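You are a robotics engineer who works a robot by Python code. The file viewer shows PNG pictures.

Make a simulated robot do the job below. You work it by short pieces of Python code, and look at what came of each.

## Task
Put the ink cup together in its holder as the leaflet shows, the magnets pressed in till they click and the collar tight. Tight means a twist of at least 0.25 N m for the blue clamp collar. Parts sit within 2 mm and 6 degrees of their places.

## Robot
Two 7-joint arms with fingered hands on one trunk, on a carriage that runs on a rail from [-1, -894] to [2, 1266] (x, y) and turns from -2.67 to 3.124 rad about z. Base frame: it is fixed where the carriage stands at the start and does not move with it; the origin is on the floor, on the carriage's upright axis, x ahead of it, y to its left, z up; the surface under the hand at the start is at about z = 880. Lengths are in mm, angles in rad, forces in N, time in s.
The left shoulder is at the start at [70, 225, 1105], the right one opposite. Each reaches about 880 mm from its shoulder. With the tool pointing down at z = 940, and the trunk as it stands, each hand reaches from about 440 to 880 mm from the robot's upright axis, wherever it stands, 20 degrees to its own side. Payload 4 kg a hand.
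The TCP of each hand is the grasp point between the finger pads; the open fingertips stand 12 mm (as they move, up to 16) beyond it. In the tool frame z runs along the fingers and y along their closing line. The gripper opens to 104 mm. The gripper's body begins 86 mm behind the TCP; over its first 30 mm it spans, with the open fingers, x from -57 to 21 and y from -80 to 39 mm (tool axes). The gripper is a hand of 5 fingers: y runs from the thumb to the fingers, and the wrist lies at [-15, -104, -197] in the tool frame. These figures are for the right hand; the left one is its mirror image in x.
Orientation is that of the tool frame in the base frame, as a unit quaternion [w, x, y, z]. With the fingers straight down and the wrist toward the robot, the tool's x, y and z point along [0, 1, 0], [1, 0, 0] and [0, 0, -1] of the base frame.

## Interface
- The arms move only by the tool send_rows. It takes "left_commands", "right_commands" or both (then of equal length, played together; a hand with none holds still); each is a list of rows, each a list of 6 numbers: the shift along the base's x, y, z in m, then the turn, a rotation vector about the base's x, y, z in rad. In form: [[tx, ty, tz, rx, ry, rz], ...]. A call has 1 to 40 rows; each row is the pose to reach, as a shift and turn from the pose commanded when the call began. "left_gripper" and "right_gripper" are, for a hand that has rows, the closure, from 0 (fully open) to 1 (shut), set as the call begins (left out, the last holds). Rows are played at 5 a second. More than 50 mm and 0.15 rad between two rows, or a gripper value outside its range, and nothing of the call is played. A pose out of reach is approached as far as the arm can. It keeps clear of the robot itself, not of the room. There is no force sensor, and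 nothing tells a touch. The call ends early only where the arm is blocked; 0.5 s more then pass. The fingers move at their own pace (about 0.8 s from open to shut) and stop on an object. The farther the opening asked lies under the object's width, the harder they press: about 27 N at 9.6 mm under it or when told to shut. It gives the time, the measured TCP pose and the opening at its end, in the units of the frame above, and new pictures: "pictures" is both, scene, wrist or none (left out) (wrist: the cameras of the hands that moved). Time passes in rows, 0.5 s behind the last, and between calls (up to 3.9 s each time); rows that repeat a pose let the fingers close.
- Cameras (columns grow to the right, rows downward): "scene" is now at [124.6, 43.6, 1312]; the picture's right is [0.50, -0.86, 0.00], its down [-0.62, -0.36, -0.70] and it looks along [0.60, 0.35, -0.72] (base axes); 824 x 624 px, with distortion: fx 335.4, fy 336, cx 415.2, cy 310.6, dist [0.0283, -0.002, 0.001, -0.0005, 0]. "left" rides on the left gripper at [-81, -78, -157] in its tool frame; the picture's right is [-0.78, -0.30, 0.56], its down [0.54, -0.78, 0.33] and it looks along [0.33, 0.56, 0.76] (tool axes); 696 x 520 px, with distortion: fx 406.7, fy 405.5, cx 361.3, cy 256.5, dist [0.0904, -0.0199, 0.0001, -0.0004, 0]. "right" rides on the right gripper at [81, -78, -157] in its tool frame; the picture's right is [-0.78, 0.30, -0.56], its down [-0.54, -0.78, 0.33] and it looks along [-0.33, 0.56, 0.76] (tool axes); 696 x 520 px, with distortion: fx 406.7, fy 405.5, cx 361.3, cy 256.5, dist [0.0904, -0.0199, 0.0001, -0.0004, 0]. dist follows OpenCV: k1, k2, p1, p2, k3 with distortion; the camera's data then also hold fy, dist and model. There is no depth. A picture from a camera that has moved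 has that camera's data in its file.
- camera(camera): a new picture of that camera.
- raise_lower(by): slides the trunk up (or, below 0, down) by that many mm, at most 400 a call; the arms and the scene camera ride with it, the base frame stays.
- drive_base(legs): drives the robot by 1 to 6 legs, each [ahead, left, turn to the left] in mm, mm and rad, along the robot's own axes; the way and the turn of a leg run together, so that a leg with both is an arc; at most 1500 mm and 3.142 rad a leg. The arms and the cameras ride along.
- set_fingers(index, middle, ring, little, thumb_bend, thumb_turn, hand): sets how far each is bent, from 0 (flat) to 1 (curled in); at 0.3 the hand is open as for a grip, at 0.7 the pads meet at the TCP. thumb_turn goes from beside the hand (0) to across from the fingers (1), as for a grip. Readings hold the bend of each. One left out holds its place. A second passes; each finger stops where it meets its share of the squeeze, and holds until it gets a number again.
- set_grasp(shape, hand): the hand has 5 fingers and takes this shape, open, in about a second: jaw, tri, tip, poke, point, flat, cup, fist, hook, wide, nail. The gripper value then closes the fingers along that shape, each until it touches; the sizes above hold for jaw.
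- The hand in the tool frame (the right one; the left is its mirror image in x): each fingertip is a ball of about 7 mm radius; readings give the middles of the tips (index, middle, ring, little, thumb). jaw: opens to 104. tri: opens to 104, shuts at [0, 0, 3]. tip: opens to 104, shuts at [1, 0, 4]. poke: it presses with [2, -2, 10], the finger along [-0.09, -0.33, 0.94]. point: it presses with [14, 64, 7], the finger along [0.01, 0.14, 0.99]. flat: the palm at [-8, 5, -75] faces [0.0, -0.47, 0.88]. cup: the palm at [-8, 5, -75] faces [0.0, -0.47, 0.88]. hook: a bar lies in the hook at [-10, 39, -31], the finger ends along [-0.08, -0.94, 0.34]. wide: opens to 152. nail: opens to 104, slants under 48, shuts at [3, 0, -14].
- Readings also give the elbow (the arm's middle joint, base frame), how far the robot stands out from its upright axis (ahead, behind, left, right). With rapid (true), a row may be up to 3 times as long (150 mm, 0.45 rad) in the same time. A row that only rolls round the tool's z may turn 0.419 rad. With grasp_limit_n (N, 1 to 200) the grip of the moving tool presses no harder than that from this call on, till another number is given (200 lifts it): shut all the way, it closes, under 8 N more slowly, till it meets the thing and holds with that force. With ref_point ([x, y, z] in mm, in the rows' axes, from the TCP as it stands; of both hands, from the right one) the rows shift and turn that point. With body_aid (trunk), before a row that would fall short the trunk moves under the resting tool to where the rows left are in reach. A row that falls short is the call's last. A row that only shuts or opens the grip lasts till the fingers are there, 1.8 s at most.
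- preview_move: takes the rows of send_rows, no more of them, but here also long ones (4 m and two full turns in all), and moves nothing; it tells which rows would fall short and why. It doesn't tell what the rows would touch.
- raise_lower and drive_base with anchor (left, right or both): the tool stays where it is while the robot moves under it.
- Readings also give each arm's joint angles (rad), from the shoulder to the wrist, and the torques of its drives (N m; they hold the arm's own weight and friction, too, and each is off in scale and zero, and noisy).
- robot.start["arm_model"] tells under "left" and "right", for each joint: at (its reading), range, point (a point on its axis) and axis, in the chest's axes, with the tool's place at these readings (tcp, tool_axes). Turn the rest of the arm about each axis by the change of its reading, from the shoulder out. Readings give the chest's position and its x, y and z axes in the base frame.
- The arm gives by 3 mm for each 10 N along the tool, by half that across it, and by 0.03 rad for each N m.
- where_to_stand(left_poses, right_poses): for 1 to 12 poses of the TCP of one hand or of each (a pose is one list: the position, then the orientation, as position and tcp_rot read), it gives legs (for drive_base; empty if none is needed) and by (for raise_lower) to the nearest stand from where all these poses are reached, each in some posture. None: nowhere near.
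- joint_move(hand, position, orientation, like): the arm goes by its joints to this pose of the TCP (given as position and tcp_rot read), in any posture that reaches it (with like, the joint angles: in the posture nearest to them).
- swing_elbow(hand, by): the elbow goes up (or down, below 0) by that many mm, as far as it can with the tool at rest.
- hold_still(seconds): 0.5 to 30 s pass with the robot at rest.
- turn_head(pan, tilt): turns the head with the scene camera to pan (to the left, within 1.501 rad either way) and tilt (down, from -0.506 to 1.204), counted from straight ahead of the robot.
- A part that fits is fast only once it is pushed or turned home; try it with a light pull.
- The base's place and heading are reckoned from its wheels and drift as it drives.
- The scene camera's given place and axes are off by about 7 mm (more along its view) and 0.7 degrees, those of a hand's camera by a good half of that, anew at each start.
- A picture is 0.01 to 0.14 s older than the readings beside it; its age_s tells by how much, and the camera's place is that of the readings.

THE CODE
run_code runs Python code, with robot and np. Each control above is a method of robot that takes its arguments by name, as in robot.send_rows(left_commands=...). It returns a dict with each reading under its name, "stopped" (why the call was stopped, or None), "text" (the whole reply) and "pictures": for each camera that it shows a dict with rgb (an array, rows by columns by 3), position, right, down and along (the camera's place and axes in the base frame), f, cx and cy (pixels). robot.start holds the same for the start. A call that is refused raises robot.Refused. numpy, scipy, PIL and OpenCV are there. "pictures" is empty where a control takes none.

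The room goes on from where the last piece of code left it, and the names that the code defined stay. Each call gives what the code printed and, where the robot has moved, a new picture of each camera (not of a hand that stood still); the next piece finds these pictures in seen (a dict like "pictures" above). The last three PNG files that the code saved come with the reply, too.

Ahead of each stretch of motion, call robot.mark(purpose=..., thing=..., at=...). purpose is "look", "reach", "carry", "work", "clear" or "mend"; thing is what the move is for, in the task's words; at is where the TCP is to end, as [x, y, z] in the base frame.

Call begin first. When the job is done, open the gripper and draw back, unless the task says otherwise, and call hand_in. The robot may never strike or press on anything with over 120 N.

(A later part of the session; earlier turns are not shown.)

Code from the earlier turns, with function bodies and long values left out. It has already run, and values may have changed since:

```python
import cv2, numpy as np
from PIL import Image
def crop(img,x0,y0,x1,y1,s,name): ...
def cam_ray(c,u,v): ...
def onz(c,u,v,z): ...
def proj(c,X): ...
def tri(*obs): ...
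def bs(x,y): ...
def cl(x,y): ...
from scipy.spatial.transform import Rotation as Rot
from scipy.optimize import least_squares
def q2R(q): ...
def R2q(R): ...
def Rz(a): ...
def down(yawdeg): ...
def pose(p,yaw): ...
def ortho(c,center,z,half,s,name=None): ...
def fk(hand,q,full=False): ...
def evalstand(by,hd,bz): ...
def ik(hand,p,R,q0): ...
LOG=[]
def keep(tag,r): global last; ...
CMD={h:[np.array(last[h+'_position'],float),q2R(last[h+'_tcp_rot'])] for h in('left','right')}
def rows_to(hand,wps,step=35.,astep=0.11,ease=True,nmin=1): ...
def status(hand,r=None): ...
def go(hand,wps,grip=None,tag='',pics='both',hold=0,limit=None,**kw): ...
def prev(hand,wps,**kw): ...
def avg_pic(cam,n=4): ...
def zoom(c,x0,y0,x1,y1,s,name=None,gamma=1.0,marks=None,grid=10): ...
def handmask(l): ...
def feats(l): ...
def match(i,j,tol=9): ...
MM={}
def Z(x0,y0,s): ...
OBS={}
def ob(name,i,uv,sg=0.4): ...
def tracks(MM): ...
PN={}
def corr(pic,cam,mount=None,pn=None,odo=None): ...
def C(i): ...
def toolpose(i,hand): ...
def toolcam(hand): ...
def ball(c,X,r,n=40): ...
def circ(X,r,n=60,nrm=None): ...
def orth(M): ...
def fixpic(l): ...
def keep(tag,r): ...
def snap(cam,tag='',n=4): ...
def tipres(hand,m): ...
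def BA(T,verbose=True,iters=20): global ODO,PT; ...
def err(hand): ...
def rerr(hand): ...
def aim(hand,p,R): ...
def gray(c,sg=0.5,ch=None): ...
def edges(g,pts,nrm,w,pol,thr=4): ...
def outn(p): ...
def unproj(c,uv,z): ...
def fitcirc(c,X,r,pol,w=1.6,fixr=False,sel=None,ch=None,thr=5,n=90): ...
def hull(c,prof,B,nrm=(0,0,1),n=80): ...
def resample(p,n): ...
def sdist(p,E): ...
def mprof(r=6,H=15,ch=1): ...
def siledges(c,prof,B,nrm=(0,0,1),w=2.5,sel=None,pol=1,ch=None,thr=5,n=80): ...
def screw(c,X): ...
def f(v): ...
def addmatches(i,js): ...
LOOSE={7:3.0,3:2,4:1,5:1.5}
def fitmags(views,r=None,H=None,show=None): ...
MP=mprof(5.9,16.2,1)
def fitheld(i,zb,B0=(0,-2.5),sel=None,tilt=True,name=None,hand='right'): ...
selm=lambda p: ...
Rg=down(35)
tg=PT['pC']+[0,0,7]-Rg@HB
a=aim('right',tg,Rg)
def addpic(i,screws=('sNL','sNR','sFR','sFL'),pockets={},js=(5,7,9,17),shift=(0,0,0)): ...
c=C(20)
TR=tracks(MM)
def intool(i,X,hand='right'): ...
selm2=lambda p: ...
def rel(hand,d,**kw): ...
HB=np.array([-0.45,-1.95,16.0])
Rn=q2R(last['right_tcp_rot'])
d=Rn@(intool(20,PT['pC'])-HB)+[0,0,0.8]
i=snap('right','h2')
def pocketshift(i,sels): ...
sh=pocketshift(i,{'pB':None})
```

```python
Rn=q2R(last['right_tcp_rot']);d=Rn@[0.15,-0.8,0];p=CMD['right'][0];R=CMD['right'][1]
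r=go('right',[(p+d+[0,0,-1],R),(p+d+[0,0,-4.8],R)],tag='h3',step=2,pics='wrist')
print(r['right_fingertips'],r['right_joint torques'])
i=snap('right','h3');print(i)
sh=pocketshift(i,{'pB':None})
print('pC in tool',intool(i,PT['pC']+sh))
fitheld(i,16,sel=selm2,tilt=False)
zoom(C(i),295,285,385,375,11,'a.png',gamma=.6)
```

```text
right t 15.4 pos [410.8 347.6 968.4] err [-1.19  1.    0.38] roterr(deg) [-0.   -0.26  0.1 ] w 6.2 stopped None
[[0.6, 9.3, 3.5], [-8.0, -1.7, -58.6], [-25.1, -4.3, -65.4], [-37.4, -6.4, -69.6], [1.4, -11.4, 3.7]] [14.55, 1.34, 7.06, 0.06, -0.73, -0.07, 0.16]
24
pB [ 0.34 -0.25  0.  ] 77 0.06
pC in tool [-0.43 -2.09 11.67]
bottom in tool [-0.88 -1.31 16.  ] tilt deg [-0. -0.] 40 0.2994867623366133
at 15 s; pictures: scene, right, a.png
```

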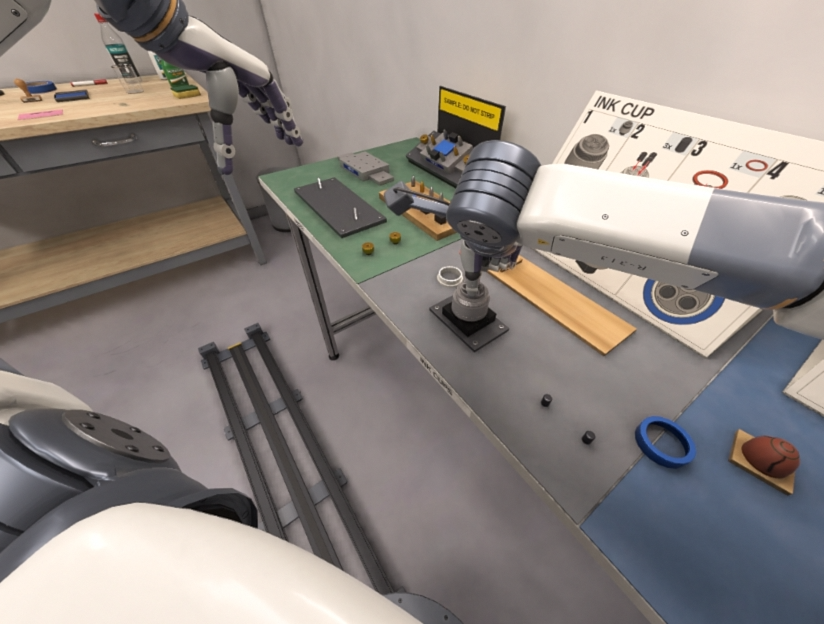

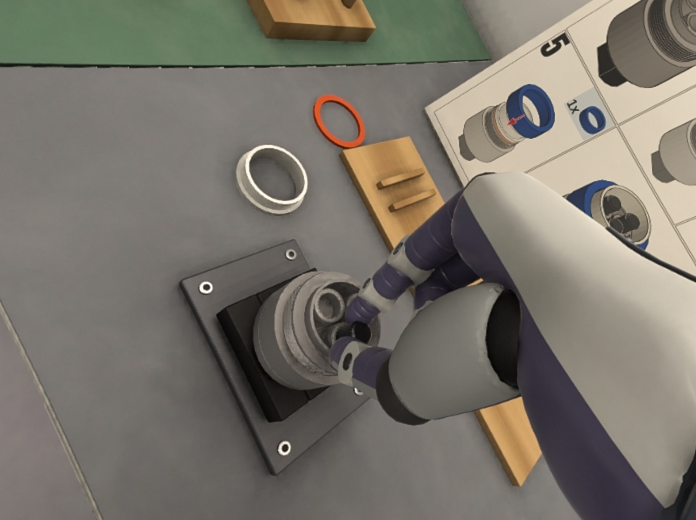

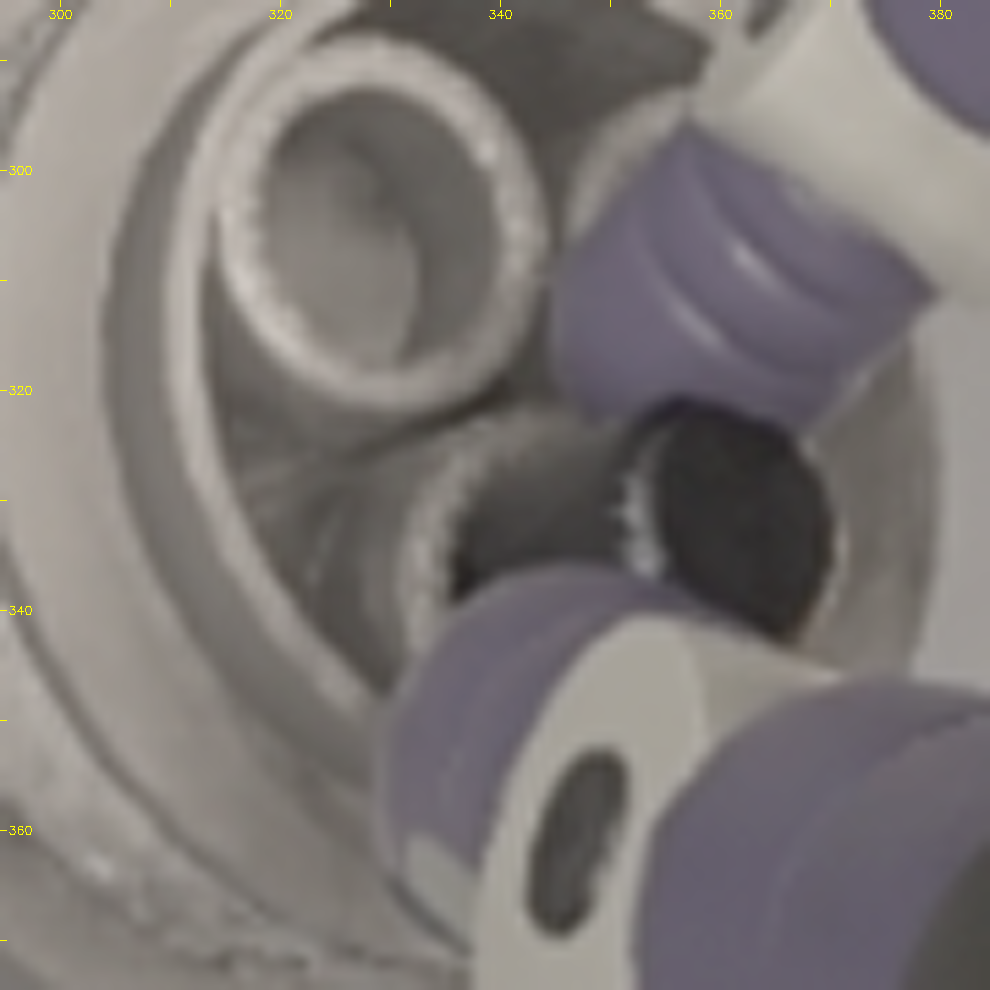

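```python
def gorows(hand,poses,grip=None,tag='',pics='wrist',limit=None,**kw):
    p0,Ra=CMD[hand]
    rows=[[float(a) for a in np.r_[(np.array(p)-p0)/1000,Rot.from_matrix(R@Ra.T).as_rotvec()]] for p,R in poses]
    a={hand+'_commands':rows,**kw}
    if grip is not None:a[hand+'_gripper']=float(grip)
    if limit is not None:a['grasp_limit_n']=limit
    if pics:a['pictures']=pics
    r=keep(tag,robot.send_rows(**a));CMD[hand]=[np.array(poses[-1][0],float),poses[-1][1]];status(hand,r)
    if r['stopped'] or 'short' in r['text']: print(r['text'])
    return r
robot.mark(purpose='clear',thing='magnet',at=[411,348,985])
p,R=CMD['right']
r=gorows('right',[(p+[0,0,dz],R) for dz in(0,0,0,4,10,15)],grip=0.78,tag='r1')
i=snap('right','r1');print(i)
sh=pocketshift(i,{'pB':None});c=C(i)
zoom(c,285,285,385,375,11,'a.png',gamma=.6,marks=[(proj(c,circ(PT['pC']+sh+[0,0,h],rr,30)),col) for h,rr,col in((8,5,(255,255,0)),(12,5,(0,255,0)))])
```

```text
right t 17.6 pos [409.4 346.  982. ] err [-2.59 -0.6  -1.02] roterr(deg) [-0.16 -0.3   0.1 ] w 25.1 stopped None
26
pB [-0.68 -1.34  0.  ] 77 0.07
at 18 s; pictures: scene, right, a.png
```

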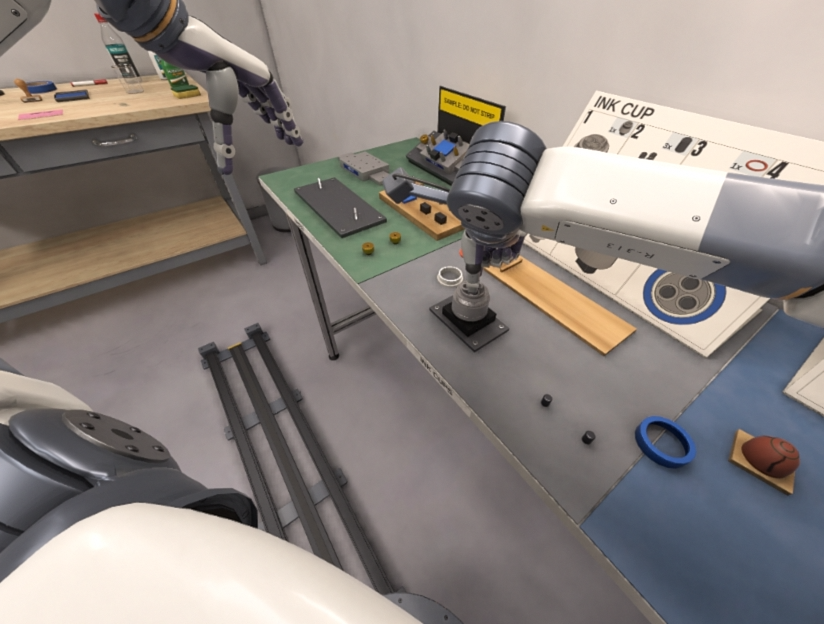

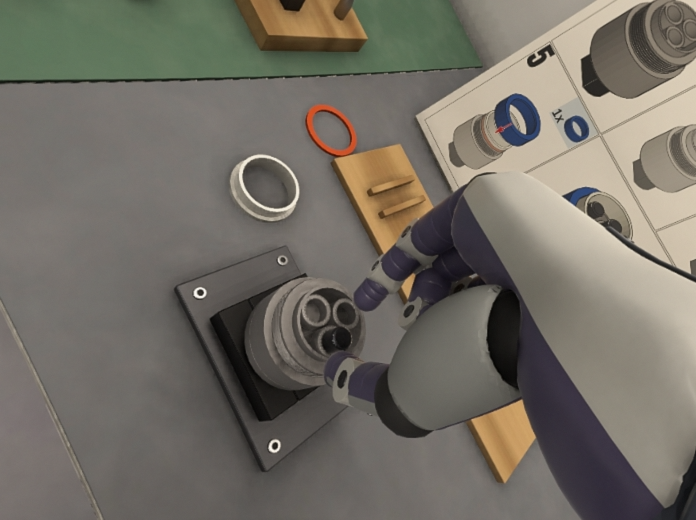

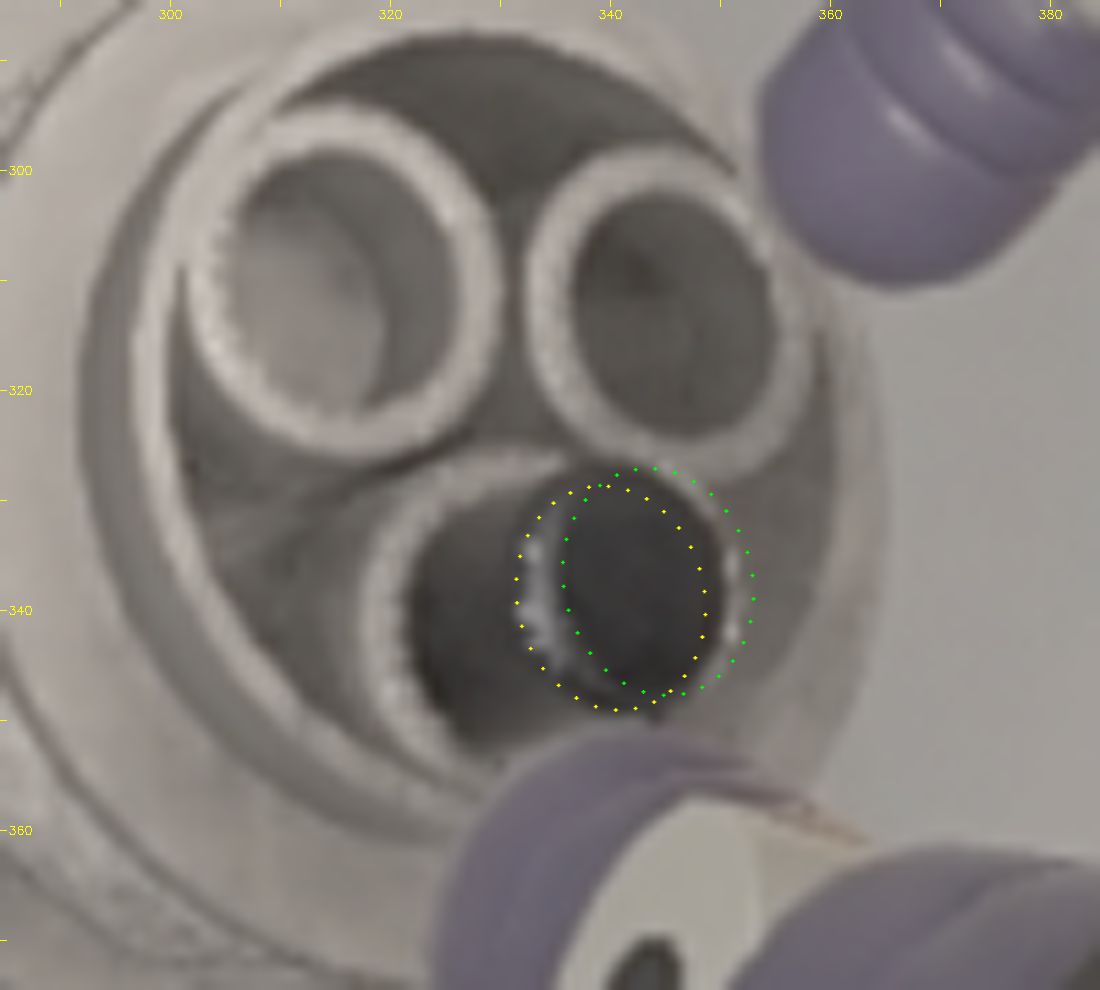

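```python
ZT=881.8
M2=np.array([393.85,171.3,ZT])
def curve(pts,Rs,n=6):
    """round the corners of a polyline of poses (Chaikin)"""
    Pn=[np.r_[p,Rot.from_matrix(R@Rs[0].T).as_rotvec()] for p,R in zip(pts,Rs)]
    for _ in range(2):
        Q=[Pn[0]]
        for a,b,c in zip(Pn[:-2],Pn[1:-1],Pn[2:]):
            la=np.linalg.norm((a-b)[:3]);lc=np.linalg.norm((c-b)[:3]);k=min(.3*la,.3*lc,30)
            Q+=[b+(a-b)*k/max(la,1e-6),b+(c-b)*k/max(lc,1e-6)]
        Pn=Q+[Pn[-1]]
    return [(x[:3],Rot.from_rotvec(x[3:]).as_matrix()@Rs[0]) for x in Pn[1:]]
def path(hand,wps): return curve([CMD[hand][0]]+[np.array(w[0],float) for w in wps],[CMD[hand][1]]+[w[1] for w in wps])
E0=np.array([-2.5,0.7,0.2])
Rg=down(30);tg=M2+[0,0,16]-Rg@[0,-2,0]
robot.mark(purpose='reach',thing='magnet',at=[float(x) for x in tg])
p,R=CMD['right']
r=go('right',path('right',[(p+[0,-5,16],R),((402,250,985),down(32)),(tg-E0+[0,0,45],Rg),(tg-E0+[0,0,14],Rg)]),tag='b1',step=30,pics='wrist',hold=1)
i=snap('right','b1');print(i)
def magat(i,B,sel=None,name='a.png',hand='right'):
    c=C(i);B=np.array(B,float)
    for it in range(3):
        e=siledges(c,MP,B,w=4-it,sel=sel,thr=4)
        s=least_squares(lambda v:sdist(hull(c,MP,np.r_[v,B[2]]),e),B[:2],loss='cauchy',f_scale=.3);B[:2]=s.x
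    u=proj(c,B+[0,0,8])[0].astype(int)
    zoom(c,u[0]-45,u[1]-45,u[0]+45,u[1]+45,8,name,gamma=.6,marks=[(resample(hull(c,MP,B),40),(255,255,0))])
    print('magnet',B,'in tool',intool(i,B,hand),len(e),np.median(np.abs(s.fun)));return B
B=magat(i,M2)
```

```text
right t 19.8 pos [396.6 171.9 910.9] err [-1.48  0.3  -0.7 ] roterr(deg) [ 0.1  -0.06 -0.  ] w 25.1 stopped None
28
magnet [393.21 171.37 881.8 ] in tool [ 1.19 -3.25 29.1 ] 75 0.21989583109905197
at 20 s; pictures: scene, right, a.png
```

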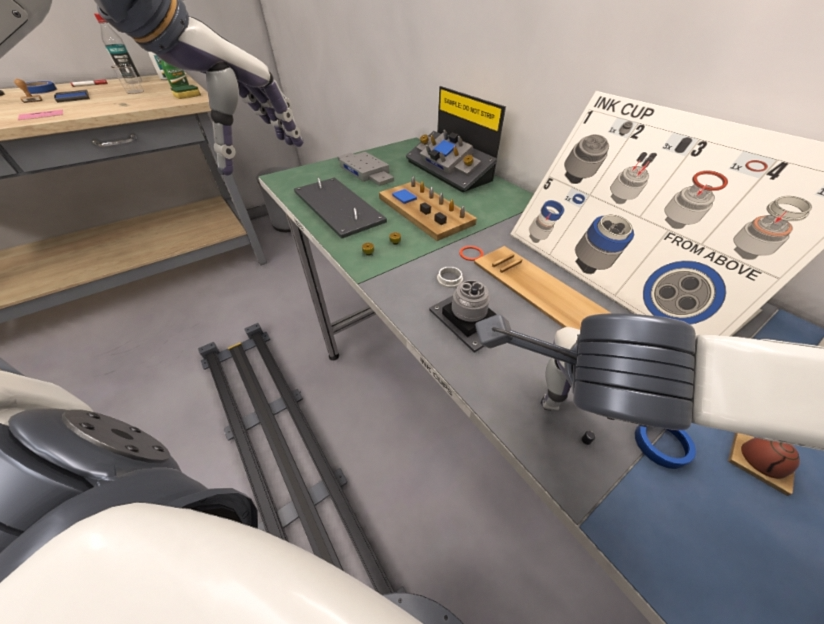

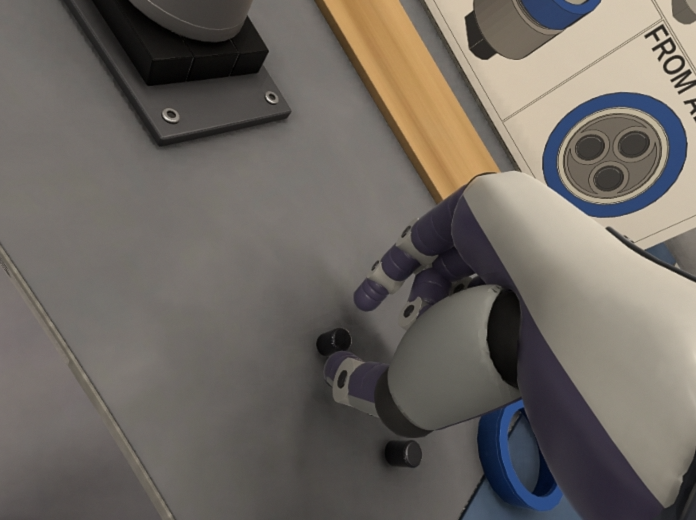

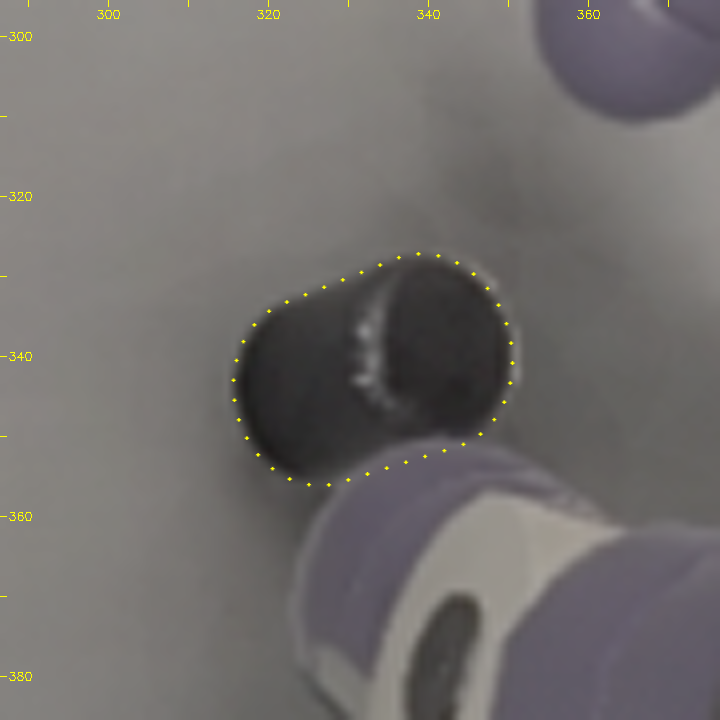

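```python
Rn=q2R(last['right_tcp_rot']);d=Rn@(intool(i,B)-[0,-1.8,15.8]);p,R=CMD['right'];print(d)
r=gorows('right',[(p+d*[.8,.8,.35],R),(p+d*[1,1,.75],R),(p+d,R)],tag='b2')
ia=len(LOG)-1;Bp=magat(ia,B,sel=lambda p:p[:,1]<340,name='b.png');zb=intool(ia,Bp)[2]
r=gorows('right',[tuple(CMD['right'])]*2,grip=1,limit=9,tag='g2')
zb=last['right_position'][2]-ZT
robot.mark(purpose='carry',thing='magnet',at=[410,365,969])
p,R=CMD['right']
r=go('right',[(p+[0,0,12],R),(p+[3,30,90],down(27))],tag='l2',step=18,pics='wrist')
i=snap('right','l2');print(i,zb)
HB,HN=fitheld(i,zb,sel=selm,name='a.png')
```

```text
[ -1.84   0.33 -13.3 ]
right t 20.8 pos [395.  172.8 897.2] err [-1.25  0.87 -1.1 ] roterr(deg) [ 0.1  -0.06 -0.  ] w 25.1 stopped None
magnet [394.11 171.54 881.8 ] in tool [-0.68 -1.42 15.4 ] 45 0.10396510236461154
right t 22.3 pos [394.9 172.8 897.7] err [-1.35  0.87 -0.6 ] roterr(deg) [ 0.1  -0.06 -0.  ] w 10.8 stopped None
right t 24.3 pos [396.4 203.2 988.7] err [-2.85  1.27  0.4 ] roterr(deg) [ 0.14 -0.22  0.17] w 8.1 stopped None
32 15.900000000000091
bottom in tool [-0.99 -1.81 15.9 ] tilt deg [-1.53  4.  ] 72 0.10855412308205814
at 24 s; pictures: scene, right, b.png, a.png
```

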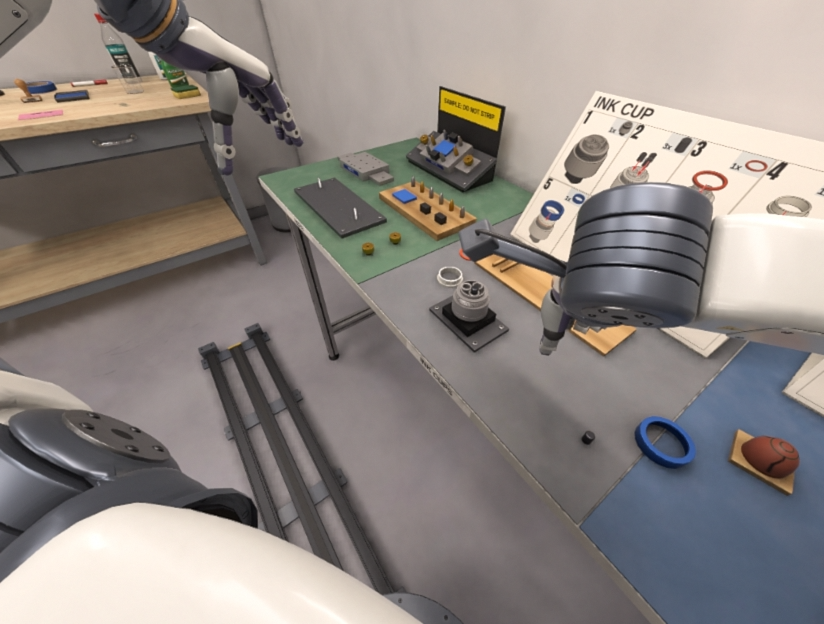

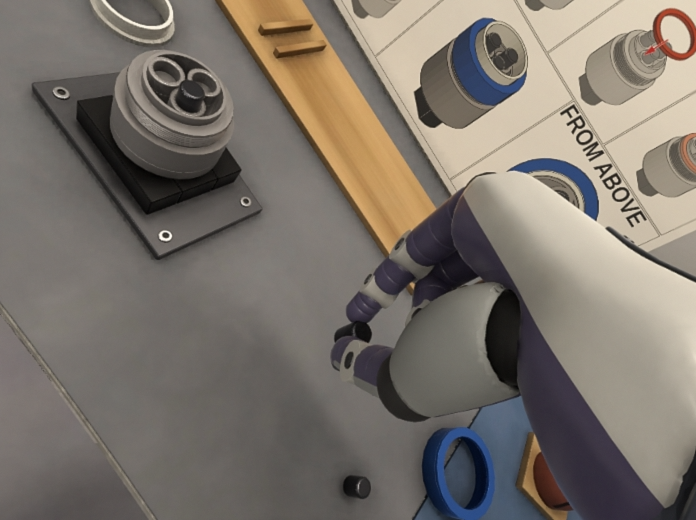

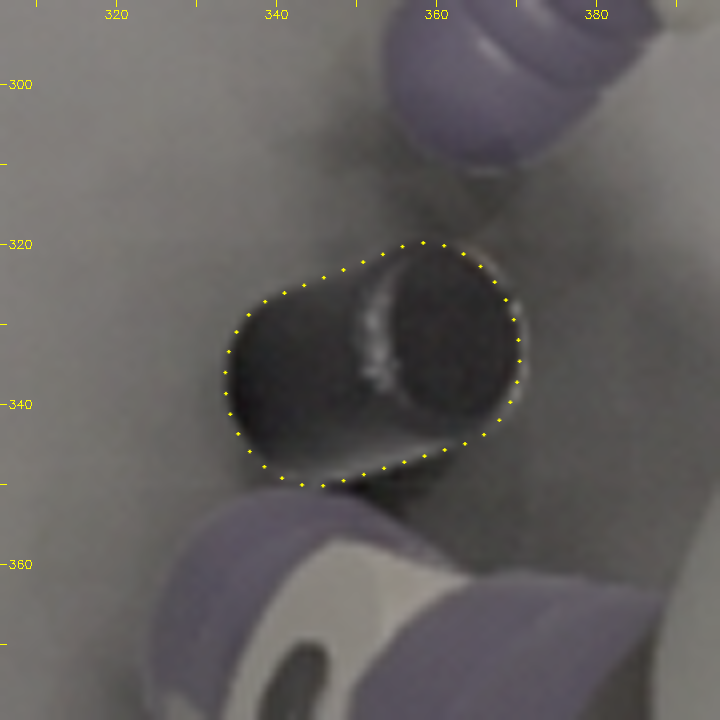

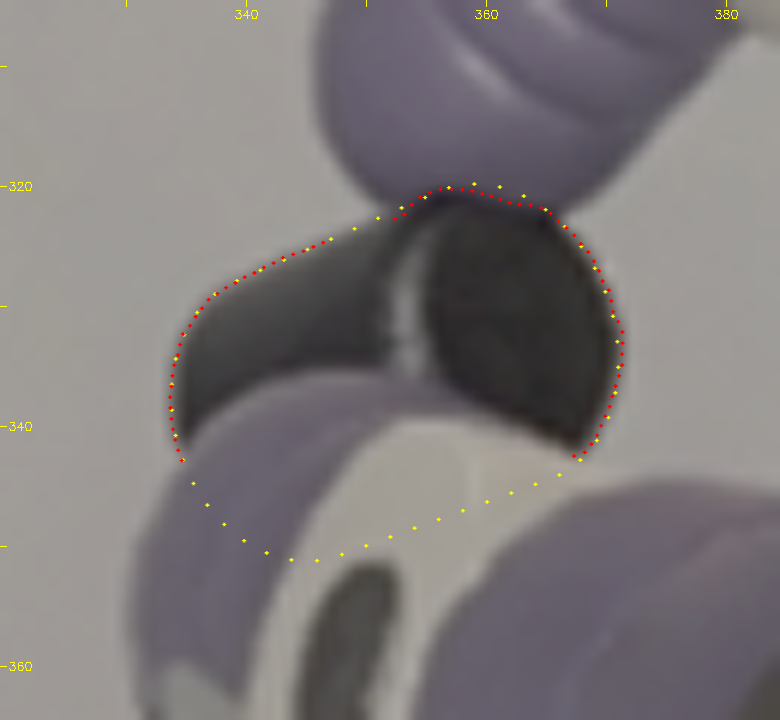

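```python
def upright(yaw,HN,k=1.0):
    R=down(yaw);v=Rot.align_vectors([[0,0,1]],[R@HN])[0].as_rotvec();return Rot.from_rotvec(k*v).as_matrix()@R
Rg=upright(20,HN,.65);tg=PT['pB']+[0,0,6]-Rg@HB
E0=np.array([-2.2,1.0,0.0]);Rc=Rot.from_rotvec(np.radians([.15,.3,-.1])).as_matrix()@Rg
r=go('right',path('right',[(tg-E0+[0,-30,16],Rc),(tg-E0+[0,0,15],Rc),(tg-E0,Rc)]),tag='h4',step=22,pics='wrist',hold=1)
i=snap('right','h4');print(i)
c=C(i)
zoom(c,290,280,400,390,9,'a.png',gamma=.6,marks=[(proj(c,circ(PT[n],8.35,40)),(255,255,0)) for n in('pA','pB','pC')])
print(intool(i,PT['pB']))
for n in('sNL','sNR','sFR','sFL'):
    u=screw(c,PT[n]);print(n,None if u is None else unproj(c,u,PT[n][2])[0]-PT[n])
```

```text
right t 26.7 pos [408.8 365.4 976.8] err [-3.1   0.48 -1.94] roterr(deg) [ 0.03 -0.13  0.05] w 8.1 stopped None
34
[-0.82 -0.93 19.99]
sNL [-1.25 -0.17  0.  ]
sNR [-1.27  0.72  0.  ]
sFR None
sFL [-1.76 -0.04  0.  ]
at 27 s; pictures: scene, right, a.png
```

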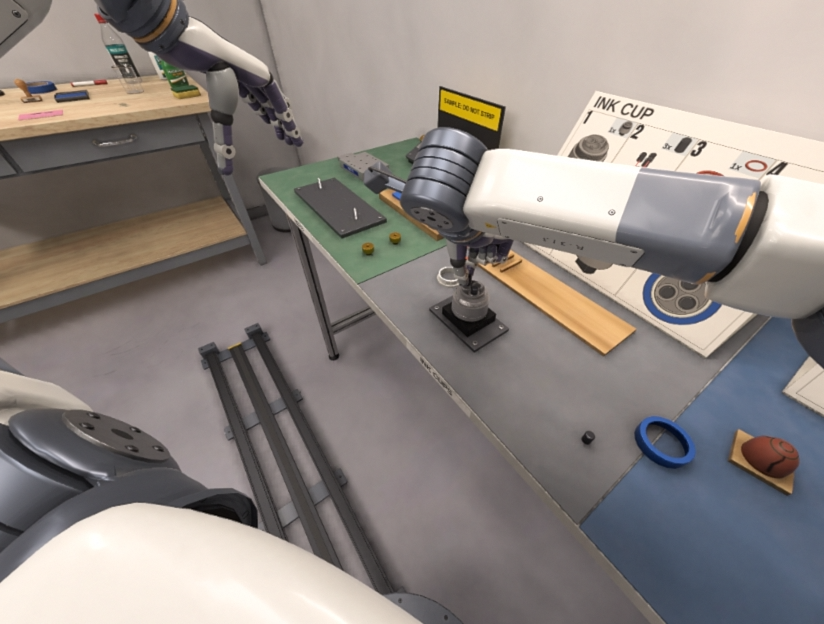

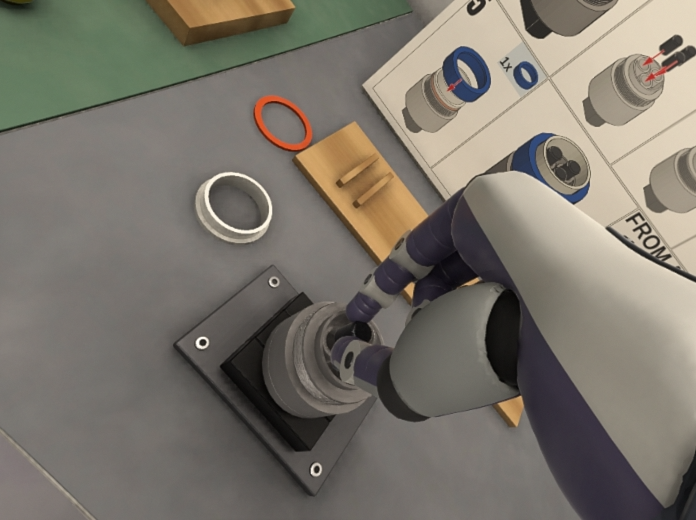

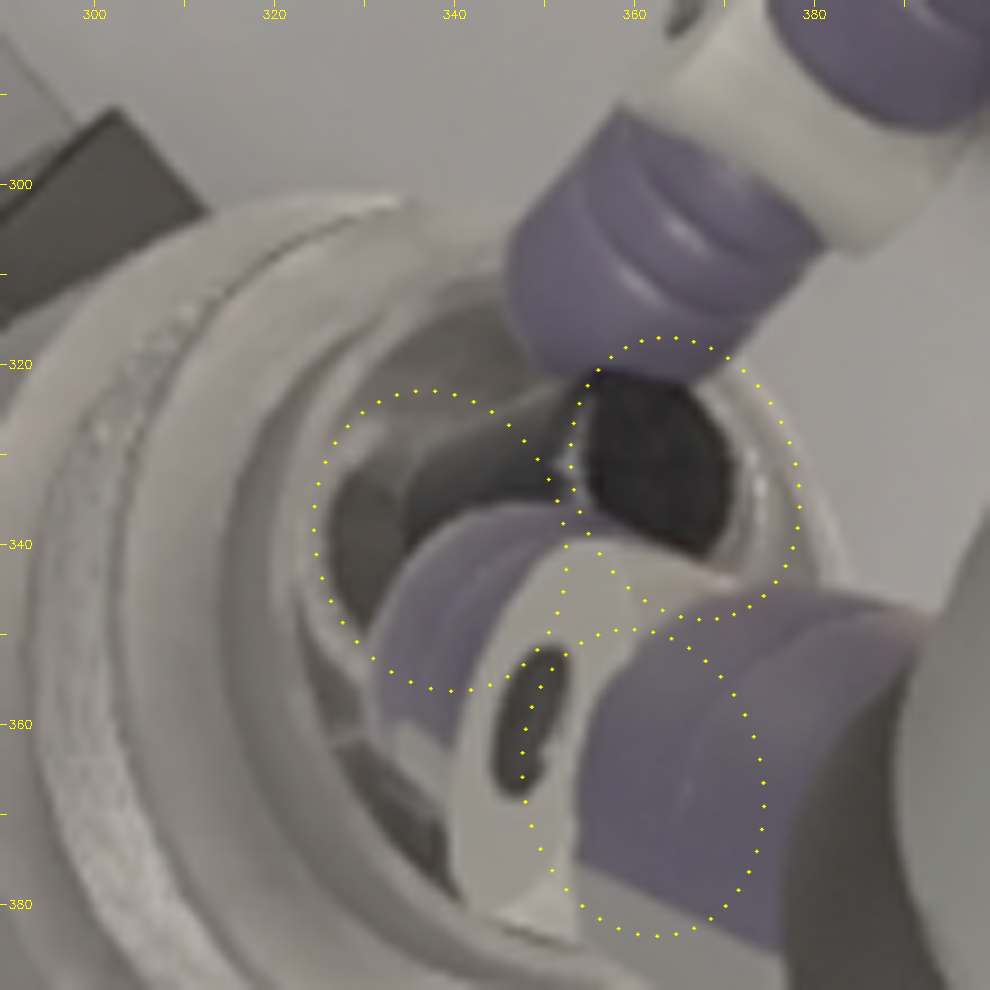

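```python
for i in (22,26,28,32,34): LOOSE[i]=2.0
for i in (9,12,13,15,17,20): LOOSE[i]=2.0
addpic(26,screws=('sNL','sNR','sFL'),pockets={'pB':None,'pA':None},js=(7,17,20),shift=np.array([-.7,-1.3,0]))
addpic(22,screws=('sNL','sNR','sFL'),pockets={'pB':None},js=(20,26))
addpic(28,screws=('sNR','sFR'),js=(1,12,15))
addpic(32,screws=('sNL','sNR','sFR'),pockets={'pB':None},js=(1,9,17,12,28))
addpic(34,screws=('sNL','sNR','sFL'),js=(7,20,26,5),shift=np.array([-1.3,0,0]))
TR=tracks(MM);BA({**TR,**OBS},iters=12)
CUP=(PT['pA']+PT['pB']+PT['pC'])/3;print(CUP)
ims=[]
for i,b in((17,(125,70,275,220)),(26,(235,265,385,415))):
    c=C(i);ims.append(zoom(c,*b,5,gamma=.7,marks=[(proj(c,circ(CUP+[0,0,dz],rr,50)),col) for dz,rr,col in((0,20,(255,255,0)),(-6,26,(0,255,0)),(-18,30,(255,0,0)),(-48,30,(0,255,255)))]))
Image.fromarray(np.hstack(ims)).save('a.png')
```

```text
sNL [0.8  2.71]
sNR [0.19 2.25]
sFL [0.23 2.38]
pB [-0.69 -1.34  0.  ] 8.35 78 0.07
pA [-0.75 -1.38  0.  ] 8.37 84 0.07
sNL [-0.63 -0.27]
sNR [-0.6  -0.58]
sFL [-0.67 -0.31]
pB [-0.41  0.55  0.  ] 8.43 77 0.06
sNR [0.16 1.97]
sFR [-0.57  1.41]
sNL [-0.2  -0.67]
sNR [-0.35 -0.9 ]
sFR [-0.46 -0.75]
pB [0.01 0.66 0.  ] 8.53 69 0.07
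sNL [-1.58  1.73]
sNR [-2.08  1.1 ]
sFL [-1.73  1.55]
scene [10.57  1.41 -2.05] [ 0.37  0.12 -0.07] +- [1.59 1.42 1.6 ] [0.13 0.14 0.11]
left [ 0.04 -1.04  3.22] [0.28 0.34 0.42] +- [1.34 1.11 1.54] [0.12 0.13 0.11]
right [-0.58  1.42  0.9 ] [ 0.04 -0.15 -0.21] +- [0.6  0.67 1.62] [0.11 0.09 0.09]
0 start scene 104 med px 0.26 [-0.05 -0.05  0.06] [-0.   -0.02  0.  ]
1 start right 69 med px 0.15 [ 0.05 -0.11  0.19] [-0.01 -0.03 -0.02]
2 start left 95 med px 0.23 [0.02 0.17 0.01] [ 0.01 -0.01  0.03]
3 turned scene 97 med px 0.3 [ 0.27  0.09 -0.26] [-0.01  0.04 -0.02]
4 turned left 26 med px 0.23 [ 0.07 -0.15 -0.01] [-0.03  0.01 -0.06]
5 turned right 127 med px 0.22 [-0.29  0.16 -0.37] [-0.03  0.05  0.19]
7 a1 right 162 med px 0.19 [ 0.79 -0.35  0.52] [-0.02 -0.09  0.02]
9 a2 right 175 med px 0.21 [ 0.53 -0.17 -0.25] [-0.02  0.11  0.12]
12 a3 right 58 med px 0.27 [-0.49 -0.1  -0.1 ] [ 0.03 -0.11 -0.08]
13 a4 right 2 med px 0.09 [-0.27 -0.06 -0.39] [-0.04 -0.01  0.08]
15 g1 right 48 med px 0.29 [-0.09  0.31 -0.11] [-0.05  0.18 -0.09]
17 l1 right 154 med px 0.22 [ 0.37  0.3  -0.41] [-0.1   0.02 -0.02]
20 h1 right 110 med px 0.25 [-0.21 -0.57 -1.13] [ 0.07 -0.09 -0.03]
22 h2 right 86 med px 0.39 [-0.82 -0.27  2.21] [-0.22  0.34 -0.18]
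26 r1 right 111 med px 0.27 [ 0.2   0.75 -0.37] [ 0.25 -0.13  0.16]
28 b1 right 49 med px 0.12 [-0.04  0.36  0.24] [ 0.06 -0.1  -0.08]
32 l2 right 131 med px 0.24 [ 0.01 -0.23 -1.14] [ 0.01 -0.1  -0.07]
34 h4 right 92 med px 0.21 [0.52 0.04 1.06] [ 0.01 -0.02  0.01]
sNL [384.58 404.9  889.61] +- [1.12 0.64 1.42] [0.7, 0.2, 0.1, 0.0, 0.0, 0.1, 0.5, 1.0, 0.4, 0.0]
sNR [384.67 305.   889.91] +- [1.07 0.59 1.43] [0.7, 0.1, 0.1, 0.3, 0.1, 1.6, 0.1, 0.2, 0.3, 1.8, 0.3, 0.3, 0.1]
sFR [444.6  304.99 889.73] +- [1.09 0.6  1.42] [0.3, 0.1, 0.2, 0.2, 0.5, 0.1, 0.9, 0.1, 0.1, 0.0, 0.3]
sFL [444.5  405.04 889.49] +- [1.15 0.64 1.46] [0.0, 0.1, 0.1, 0.2, 0.3, 0.0]
pB [409.4  364.17 955.68] +- [1.09 0.6  1.4 ] [0.1, 0.1, 0.3, 0.3, 0.1, 0.1, 0.5, 1.4, 0.3]
pA [425.   355.09 955.67] +- [1.09 0.59 1.41] [0.3, 0.1, 0.1, 0.4, 0.1, 0.3, 0.5]
pC [409.44 346.09 955.64] +- [1.08 0.59 1.41] [0.4, 0.1, 0.1, 0.3, 0.1, 0.5]
bNL [536.97 469.81 885.27] +- [1.62 1.13 2.48] [0.1, 0.3]
bFL [625.81 470.63 885.37] +- [2.15 1.3  2.78] [0.2, 0.5]
m1 [419.19 204.77 896.32] +- [1.2  0.66 1.94] [0.1, 0.2, 0.2]
m2 [394.55 170.8  896.89] +- [1.15 0.7  1.9 ] [0.3, 0.5, 0.4]
[414.61 355.12 955.67]
at 27 s; pictures: a.png
```

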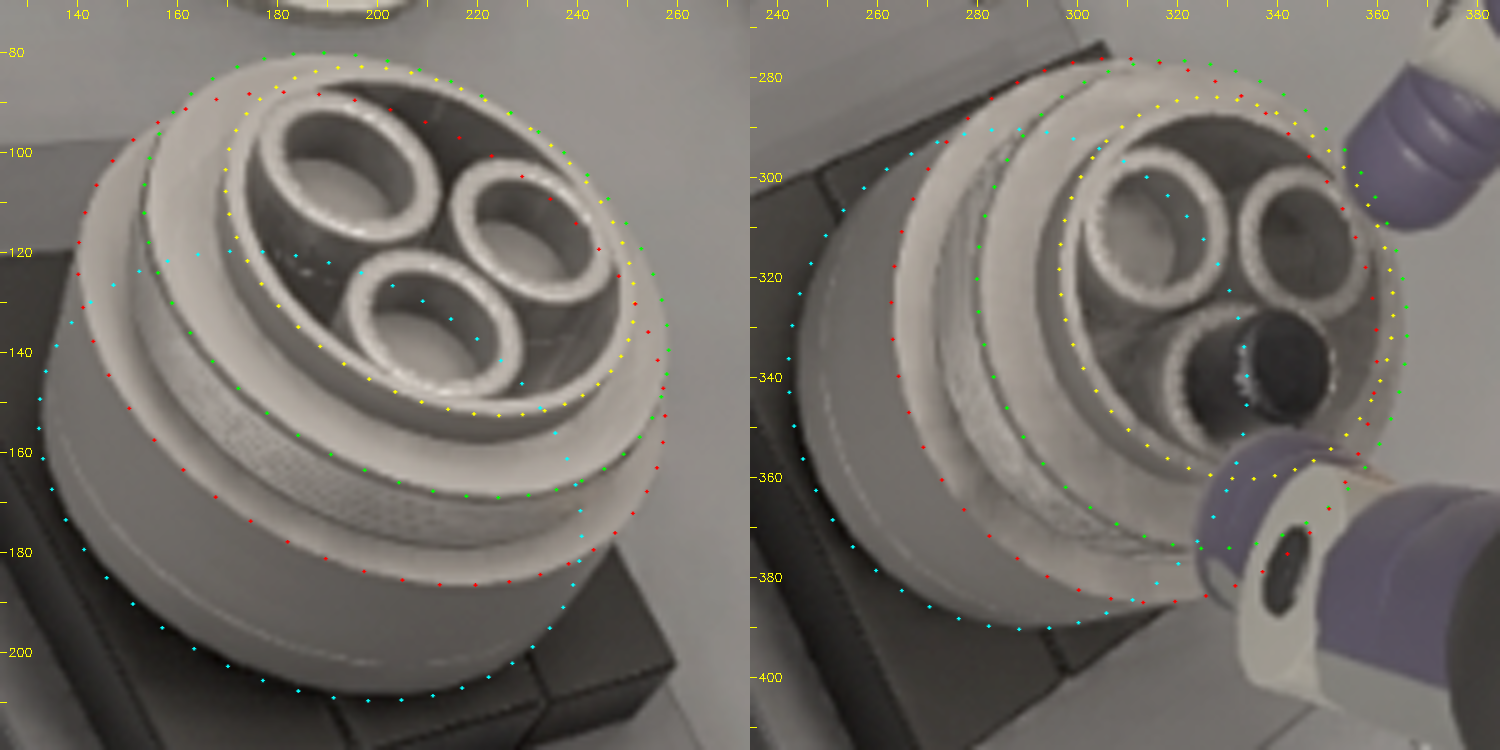

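```python
def goodtracks(T,minang=4):
    CC={i:C(i) for i in {i for t in T.values() for i in t}};G={}
    for n,t in T.items():
        D=np.array([cam_ray(CC[i],*uv)[1] for i,(uv,s) in t.items()])
        if np.degrees(np.arccos(np.clip((D@D.T).min(),-1,1)))<minang: continue
        X,e=tri(*[(CC[i],*uv) for i,(uv,s) in t.items()])
        if max(np.linalg.norm(proj(CC[i],X)[0]-uv) for i,(uv,s) in t.items())<3 and 872<X[2]<1150: G[n]=t
    return G
PN.pop(22);TR=goodtracks(tracks(MM));print(len(TR))
BA({**TR,**OBS},iters=20)
```

```text
349
scene [ 9.93  1.05 -2.37] [ 0.4   0.13 -0.07] +- [1.62 1.43 1.66] [0.13 0.15 0.11]
left [-0.73 -1.35  2.26] [0.22 0.34 0.44] +- [1.36 1.15 1.6 ] [0.12 0.13 0.12]
right [-0.47  1.53 -0.26] [ 0.09 -0.18 -0.21] +- [0.6  0.68 1.71] [0.11 0.09 0.09]
0 start scene 101 med px 0.25 [-0.04 -0.04  0.07] [-0.   -0.02  0.  ]
1 start right 64 med px 0.15 [ 0.03 -0.16  0.18] [-0.03 -0.03 -0.02]
2 start left 81 med px 0.21 [ 0.02  0.21 -0.  ] [ 0.02 -0.    0.03]
3 turned scene 94 med px 0.29 [ 0.24  0.07 -0.29] [-0.01  0.04 -0.02]
4 turned left 22 med px 0.22 [ 0.09 -0.19  0.  ] [-0.03  0.   -0.06]
5 turned right 115 med px 0.21 [-0.42  0.28 -0.37] [-0.05  0.07  0.12]
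7 a1 right 135 med px 0.17 [ 0.9  -0.41  0.71] [-0.02 -0.04  0.02]
9 a2 right 86 med px 0.17 [ 0.6  -0.02 -0.11] [-0.04  0.13  0.1 ]
12 a3 right 28 med px 0.22 [-0.6  -0.12  0.17] [ 0.01 -0.07 -0.06]
13 a4 right 2 med px 0.1 [-0.33 -0.   -0.31] [-0.03 -0.02  0.09]
15 g1 right 19 med px 0.24 [ 0.1   0.49 -0.56] [-0.07  0.08 -0.09]
17 l1 right 69 med px 0.16 [ 0.35  0.36 -0.23] [-0.12  0.04 -0.02]
20 h1 right 56 med px 0.17 [-0.43 -0.43 -0.45] [ 0.03  0.01 -0.05]
22 h2 right 32 med px 0.16 [-0.04 -0.64 -0.09] [ 0.1   0.05 -0.05]
26 r1 right 53 med px 0.17 [-0.16  1.23  0.59] [ 0.06 -0.03  0.05]
28 b1 right 35 med px 0.12 [-0.14  0.22  0.48] [ 0.07 -0.06 -0.04]
32 l2 right 72 med px 0.18 [-0.04 -0.65 -1.03] [ 0.12 -0.07 -0.  ]
34 h4 right 80 med px 0.19 [ 0.43 -0.07  1.17] [ 0.01 -0.01  0.  ]
sNL [383.74 405.07 890.71] +- [1.17 0.64 1.47] [0.5, 0.1, 0.1, 0.1, 0.1, 0.1, 0.2, 0.1, 0.1, 0.0]
sNR [383.87 305.07 890.89] +- [1.12 0.59 1.48] [0.4, 0.1, 0.1, 0.3, 0.1, 1.4, 0.0, 0.1, 0.0, 0.1, 0.3, 0.2, 0.1]
sFR [443.8  305.09 890.79] +- [1.14 0.6  1.48] [0.2, 0.1, 0.1, 0.2, 0.6, 0.1, 0.5, 0.1, 0.1, 0.0, 0.3]
sFL [443.68 405.21 890.54] +- [1.2  0.65 1.51] [0.0, 0.1, 0.0, 0.0, 0.1, 0.1]
pB [408.7  364.34 956.66] +- [1.14 0.6  1.45] [0.3, 0.1, 0.3, 0.3, 0.1, 0.1, 0.1, 0.0, 0.3]
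pA [424.3  355.27 956.69] +- [1.14 0.6  1.46] [0.3, 0.1, 0.1, 0.4, 0.1, 0.1, 0.1]
pC [408.71 346.21 956.71] +- [1.14 0.6  1.47] [0.4, 0.0, 0.1, 0.3, 0.1, 0.3]
bNL [536.25 470.11 886.15] +- [1.67 1.14 2.54] [0.2, 0.3]
bFL [625.09 470.93 886.25] +- [2.2  1.31 2.84] [0.2, 0.5]
m1 [418.43 204.95 897.51] +- [1.25 0.66 1.99] [0.2, 0.2, 0.1]
m2 [393.82 170.99 898.09] +- [1.2  0.7  1.96] [0.4, 0.4, 0.4]
at 27 s; pictures: none, as the robot has not moved
```

```python
CUP=(PT['pA']+PT['pB']+PT['pC'])/3;FIX={n:PT[n].copy() for n in('sNL','sNR','sFR','sFL','pA','pB','pC')}
def facing(c,X,half):
    a0=np.degrees(np.arctan2(c['position'][1]-X[1],c['position'][0]-X[0]))
    return lambda p,a:np.abs((a-a0+180)%360-180)<half
def inhand(p,hand='right'):
    u=p[:,0] if hand=='right' else 721-p[:,0]
    return ((u>326)&(p[:,1]>332))|((u>342)&(p[:,1]>280))|(u>352)
CIRC={'body':[-18,30.],'sh':[-6,25.7],'bot':[-48,30.]}
data={k:[] for k in CIRC}
for i in (7,9,17,20,22,26,32):
    c=C(i)
    for k,(dz,rr) in CIRC.items():
        f=facing(c,CUP,70);p=proj(c,circ(CUP+[0,0,dz],rr,120));e,ok=edges(gray(c),p,outn(p),1.8,-1,6);ok&=f(p,np.arange(120)*3.)&~(inhand(p)&(i in(20,22,26)))
        data[k].append((c,e[ok]))
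for k in CIRC:
    s=least_squares(lambda v:np.concatenate([np.linalg.norm(unproj(c,e,CUP[2]+v[0])[:,:2]-CUP[:2],axis=1)-v[1] for c,e in data[k] if len(e)]),CIRC[k],loss='cauchy',f_scale=.15)
    CIRC[k]=list(s.x);print(k,s.x,np.median(np.abs(s.fun)))
def locate(i,circs=('body','sh'),screws=('sNL','sNR','sFR','sFL'),pockets={},mask=None,name=None,w0=3.5):
    l=LOG[i];h=l['cam'];mask=mask or (lambda p:inhand(p,h));pn=PN.get(i,np.zeros(6)).copy();sig=np.array([.8,.8,.8,.002,.002,.002])
    for it in range(3):
        c=corr(l['pic'],h,pn=pn);g=gray(c);w=(w0,2,1.4)[it];Es=[];Ss=[]
        for k in circs:
            dz,rr=CIRC[k];p=proj(c,circ(CUP+[0,0,dz],rr,120));e,ok=edges(g,p,outn(p),w if k!='sh' else min(w,2),-1,6);ok&=facing(c,CUP,75)(p,np.arange(120)*3.)&~mask(p)
            if ok.sum() and (it>0 or k=='body' or 'body' not in circs): Es.append((CUP+[0,0,dz],rr,e[ok]))
        if it>0:
            for n,sel in pockets.items():
                p=proj(c,circ(FIX[n],8.38,60));e,ok=edges(g,p,outn(p),w,-1,8)
                if sel is not None: ok&=sel(p)
                if ok.sum(): Es.append((FIX[n],8.38,e[ok]))
        for n in screws:
            if not mask(proj(c,FIX[n])+[4,0])[0]:
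                u=screw(c,FIX[n])
                if u is not None: Ss.append((FIX[n],u))
        def f(v):
            c=corr(l['pic'],h,pn=v*sig)
            return np.concatenate([v*.5]+[(proj(c,X)[0]-u)/.3 for X,u in Ss]+[(np.linalg.norm(unproj(c,e,X[2])[:,:2]-X[:2],axis=1)-rr)/.5 for X,rr,e in Es])
        s=least_squares(f,pn/sig,loss='soft_l1',f_scale=1);pn=s.x*sig
    PN[i]=pn;c=C(i);print('loc',i,pn[:3],np.degrees(pn[3:]),'screws',len(Ss),'edges',[len(e[2]) for e in Es],'res',round(np.median(np.abs(s.fun[6:])),2))
    return c
for i in (20,22,24,26):
    a=intool(i,FIX['pC']);locate(i);print(a,intool(i,FIX['pC']))
i=34;a=intool(i,FIX['pB']);c=locate(i);print(a,intool(i,FIX['pB']))
HB2,_=fitheld(34,15.9,sel=selm2,tilt=False);HB1,_=fitheld(32,15.9,sel=selm2,tilt=False);HB,HN=fitheld(32,15.9,sel=selm)
zoom(c,290,280,400,390,9,'a.png',gamma=.6,marks=[(proj(c,circ(FIX[n],rr,40)),(255,255,0)) for n in('pA','pB','pC') for rr in(8.35,6.2)])
```

```text
body [-17.97  29.96] 0.06157097256712518
sh [-6.06 25.7 ] 0.07350459617949845
bot [-46.38  29.86] 0.06781965576412397
loc 20 [-0.43 -0.38 -0.61] [-0.   -0.03 -0.04] screws 3 edges [50, 47] res 0.11
[ 0.17 -1.72 22.94] [ 0.14 -1.76 22.78]
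loc 22 [ 0.02 -0.57 -0.27] [ 0.04  0.04 -0.05] screws 3 edges [47, 43] res 0.1
[-0.32 -2.48 15.7 ] [-0.33 -2.56 15.52]
loc 24 [-0.77  0.27 -0.17] [ 0.02 -0.    0.  ] screws 3 edges [46, 38] res 0.11
[ 0.14 -2.54 11.69] [-0.53 -2.07 11.52]
loc 26 [-0.21  1.31  0.6 ] [ 0.01 -0.03  0.03] screws 3 edges [49, 46] res 0.11
[-0.35 -1.13 25.88] [-0.43 -1.13 25.89]
loc 34 [ 0.3  -0.04  1.21] [-0.01 -0.09 -0.01] screws 3 edges [44, 38] res 0.1
[-0.48 -1.76 21.27] [-0.53 -1.67 21.31]
bottom in tool [-1.2  -0.93 15.9 ] tilt deg [-0. -0.] 41 0.29373688505469886
bottom in tool [-1.24 -0.96 15.9 ] tilt deg [ 0. -0.] 42 0.19823410495777694
bottom in tool [-0.93 -1.78 15.9 ] tilt deg [-1.77  4.17] 71 0.11596191758445684
at 27 s; pictures: a.png
```

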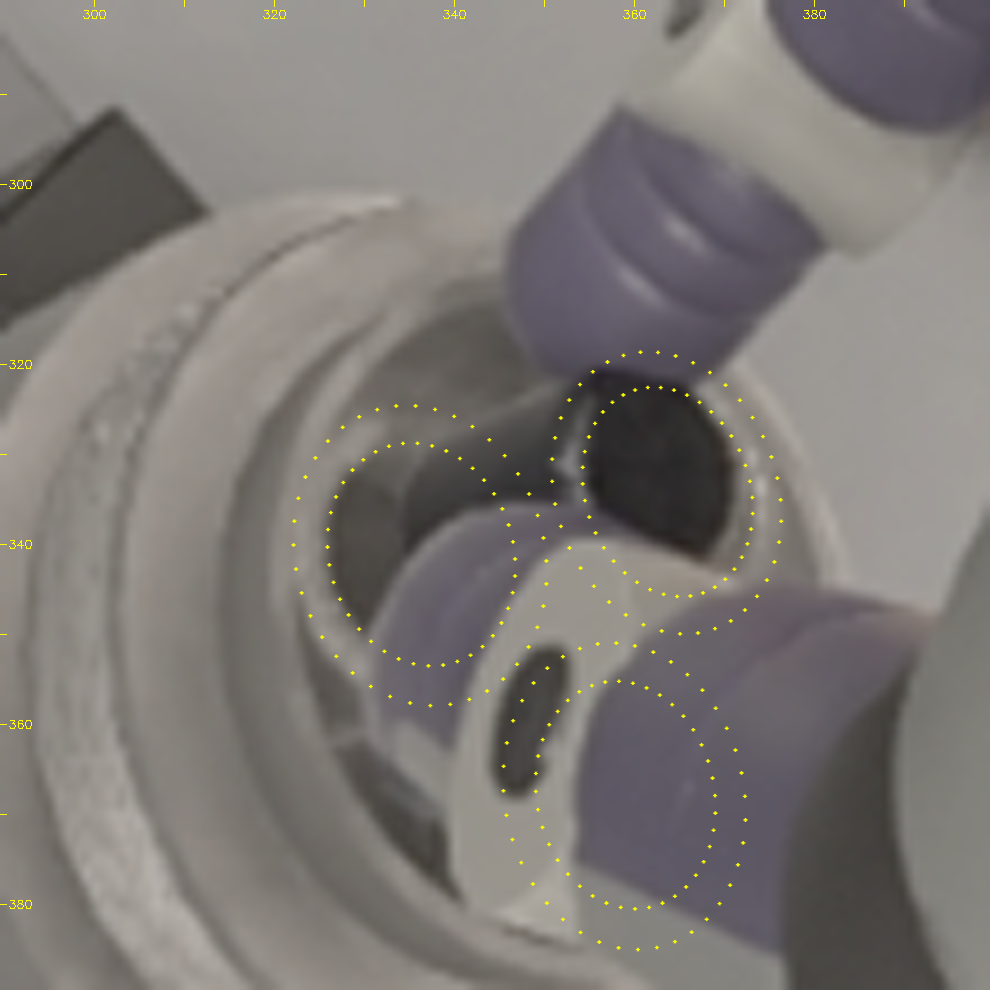

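```python
def offs(i,X,HB,hand='right'):
    return q2R(LOG[i]['rd'][hand+'_tcp_rot'])@(intool(i,X,hand)-HB)
d=offs(34,FIX['pB'],HB);print(d)
r=rel('right',d+[0,0,0.6],tag='h5',step=3,pics=None)
i=snap('right','h5');locate(i);d=offs(i,FIX['pB'],HB);print(i,d);i5=i
if np.linalg.norm(d[:2])<1.8:
    p,R=CMD['right'];dz=d[2]
    r=gorows('right',[(p+[d[0],d[1],min(0,dz)*.7-.3],R),(p+[d[0],d[1],dz-2.2],R),(p+[d[0],d[1],dz-4.3],R)],tag='h6',pics=None)
    i=snap('right','h6');locate(i);print(i,offs(i,FIX['pB'],HB));fitheld(i,15.9,sel=selm2,tilt=False)
Image.fromarray(np.hstack([zoom(C(k),310,295,385,375,9,gamma=.6) for k in(i5,i)])).save('a.png')
```

```text
[ 0.21  0.42 -5.4 ]
right t 27.5 pos [410.8 367.  973.8] err [-1.31  1.65 -0.14] roterr(deg) [ 0.03 -0.13  0.05] w 8.1 stopped None
loc 35 [-1.1  -0.42  0.04] [ 0.04 -0.11 -0.02] screws 3 edges [41, 33] res 0.11
35 [-0.38 -0.81 -1.23]
right t 28.4 pos [409.5 366.9 968.3] err [-2.22  2.36 -0.11] roterr(deg) [ 0.03 -0.13  0.05] w 8.1 stopped None
loc 36 [-0.9  -1.25 -0.17] [ 0.05 -0.05 -0.03] screws 2 edges [38, 27] res 0.11
36 [0.73 0.12 4.48]
bottom in tool [-1.23 -1.19 15.9 ] tilt deg [0. 0.] 41 0.20025214453144713
at 28 s; pictures: scene, right, a.png
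```

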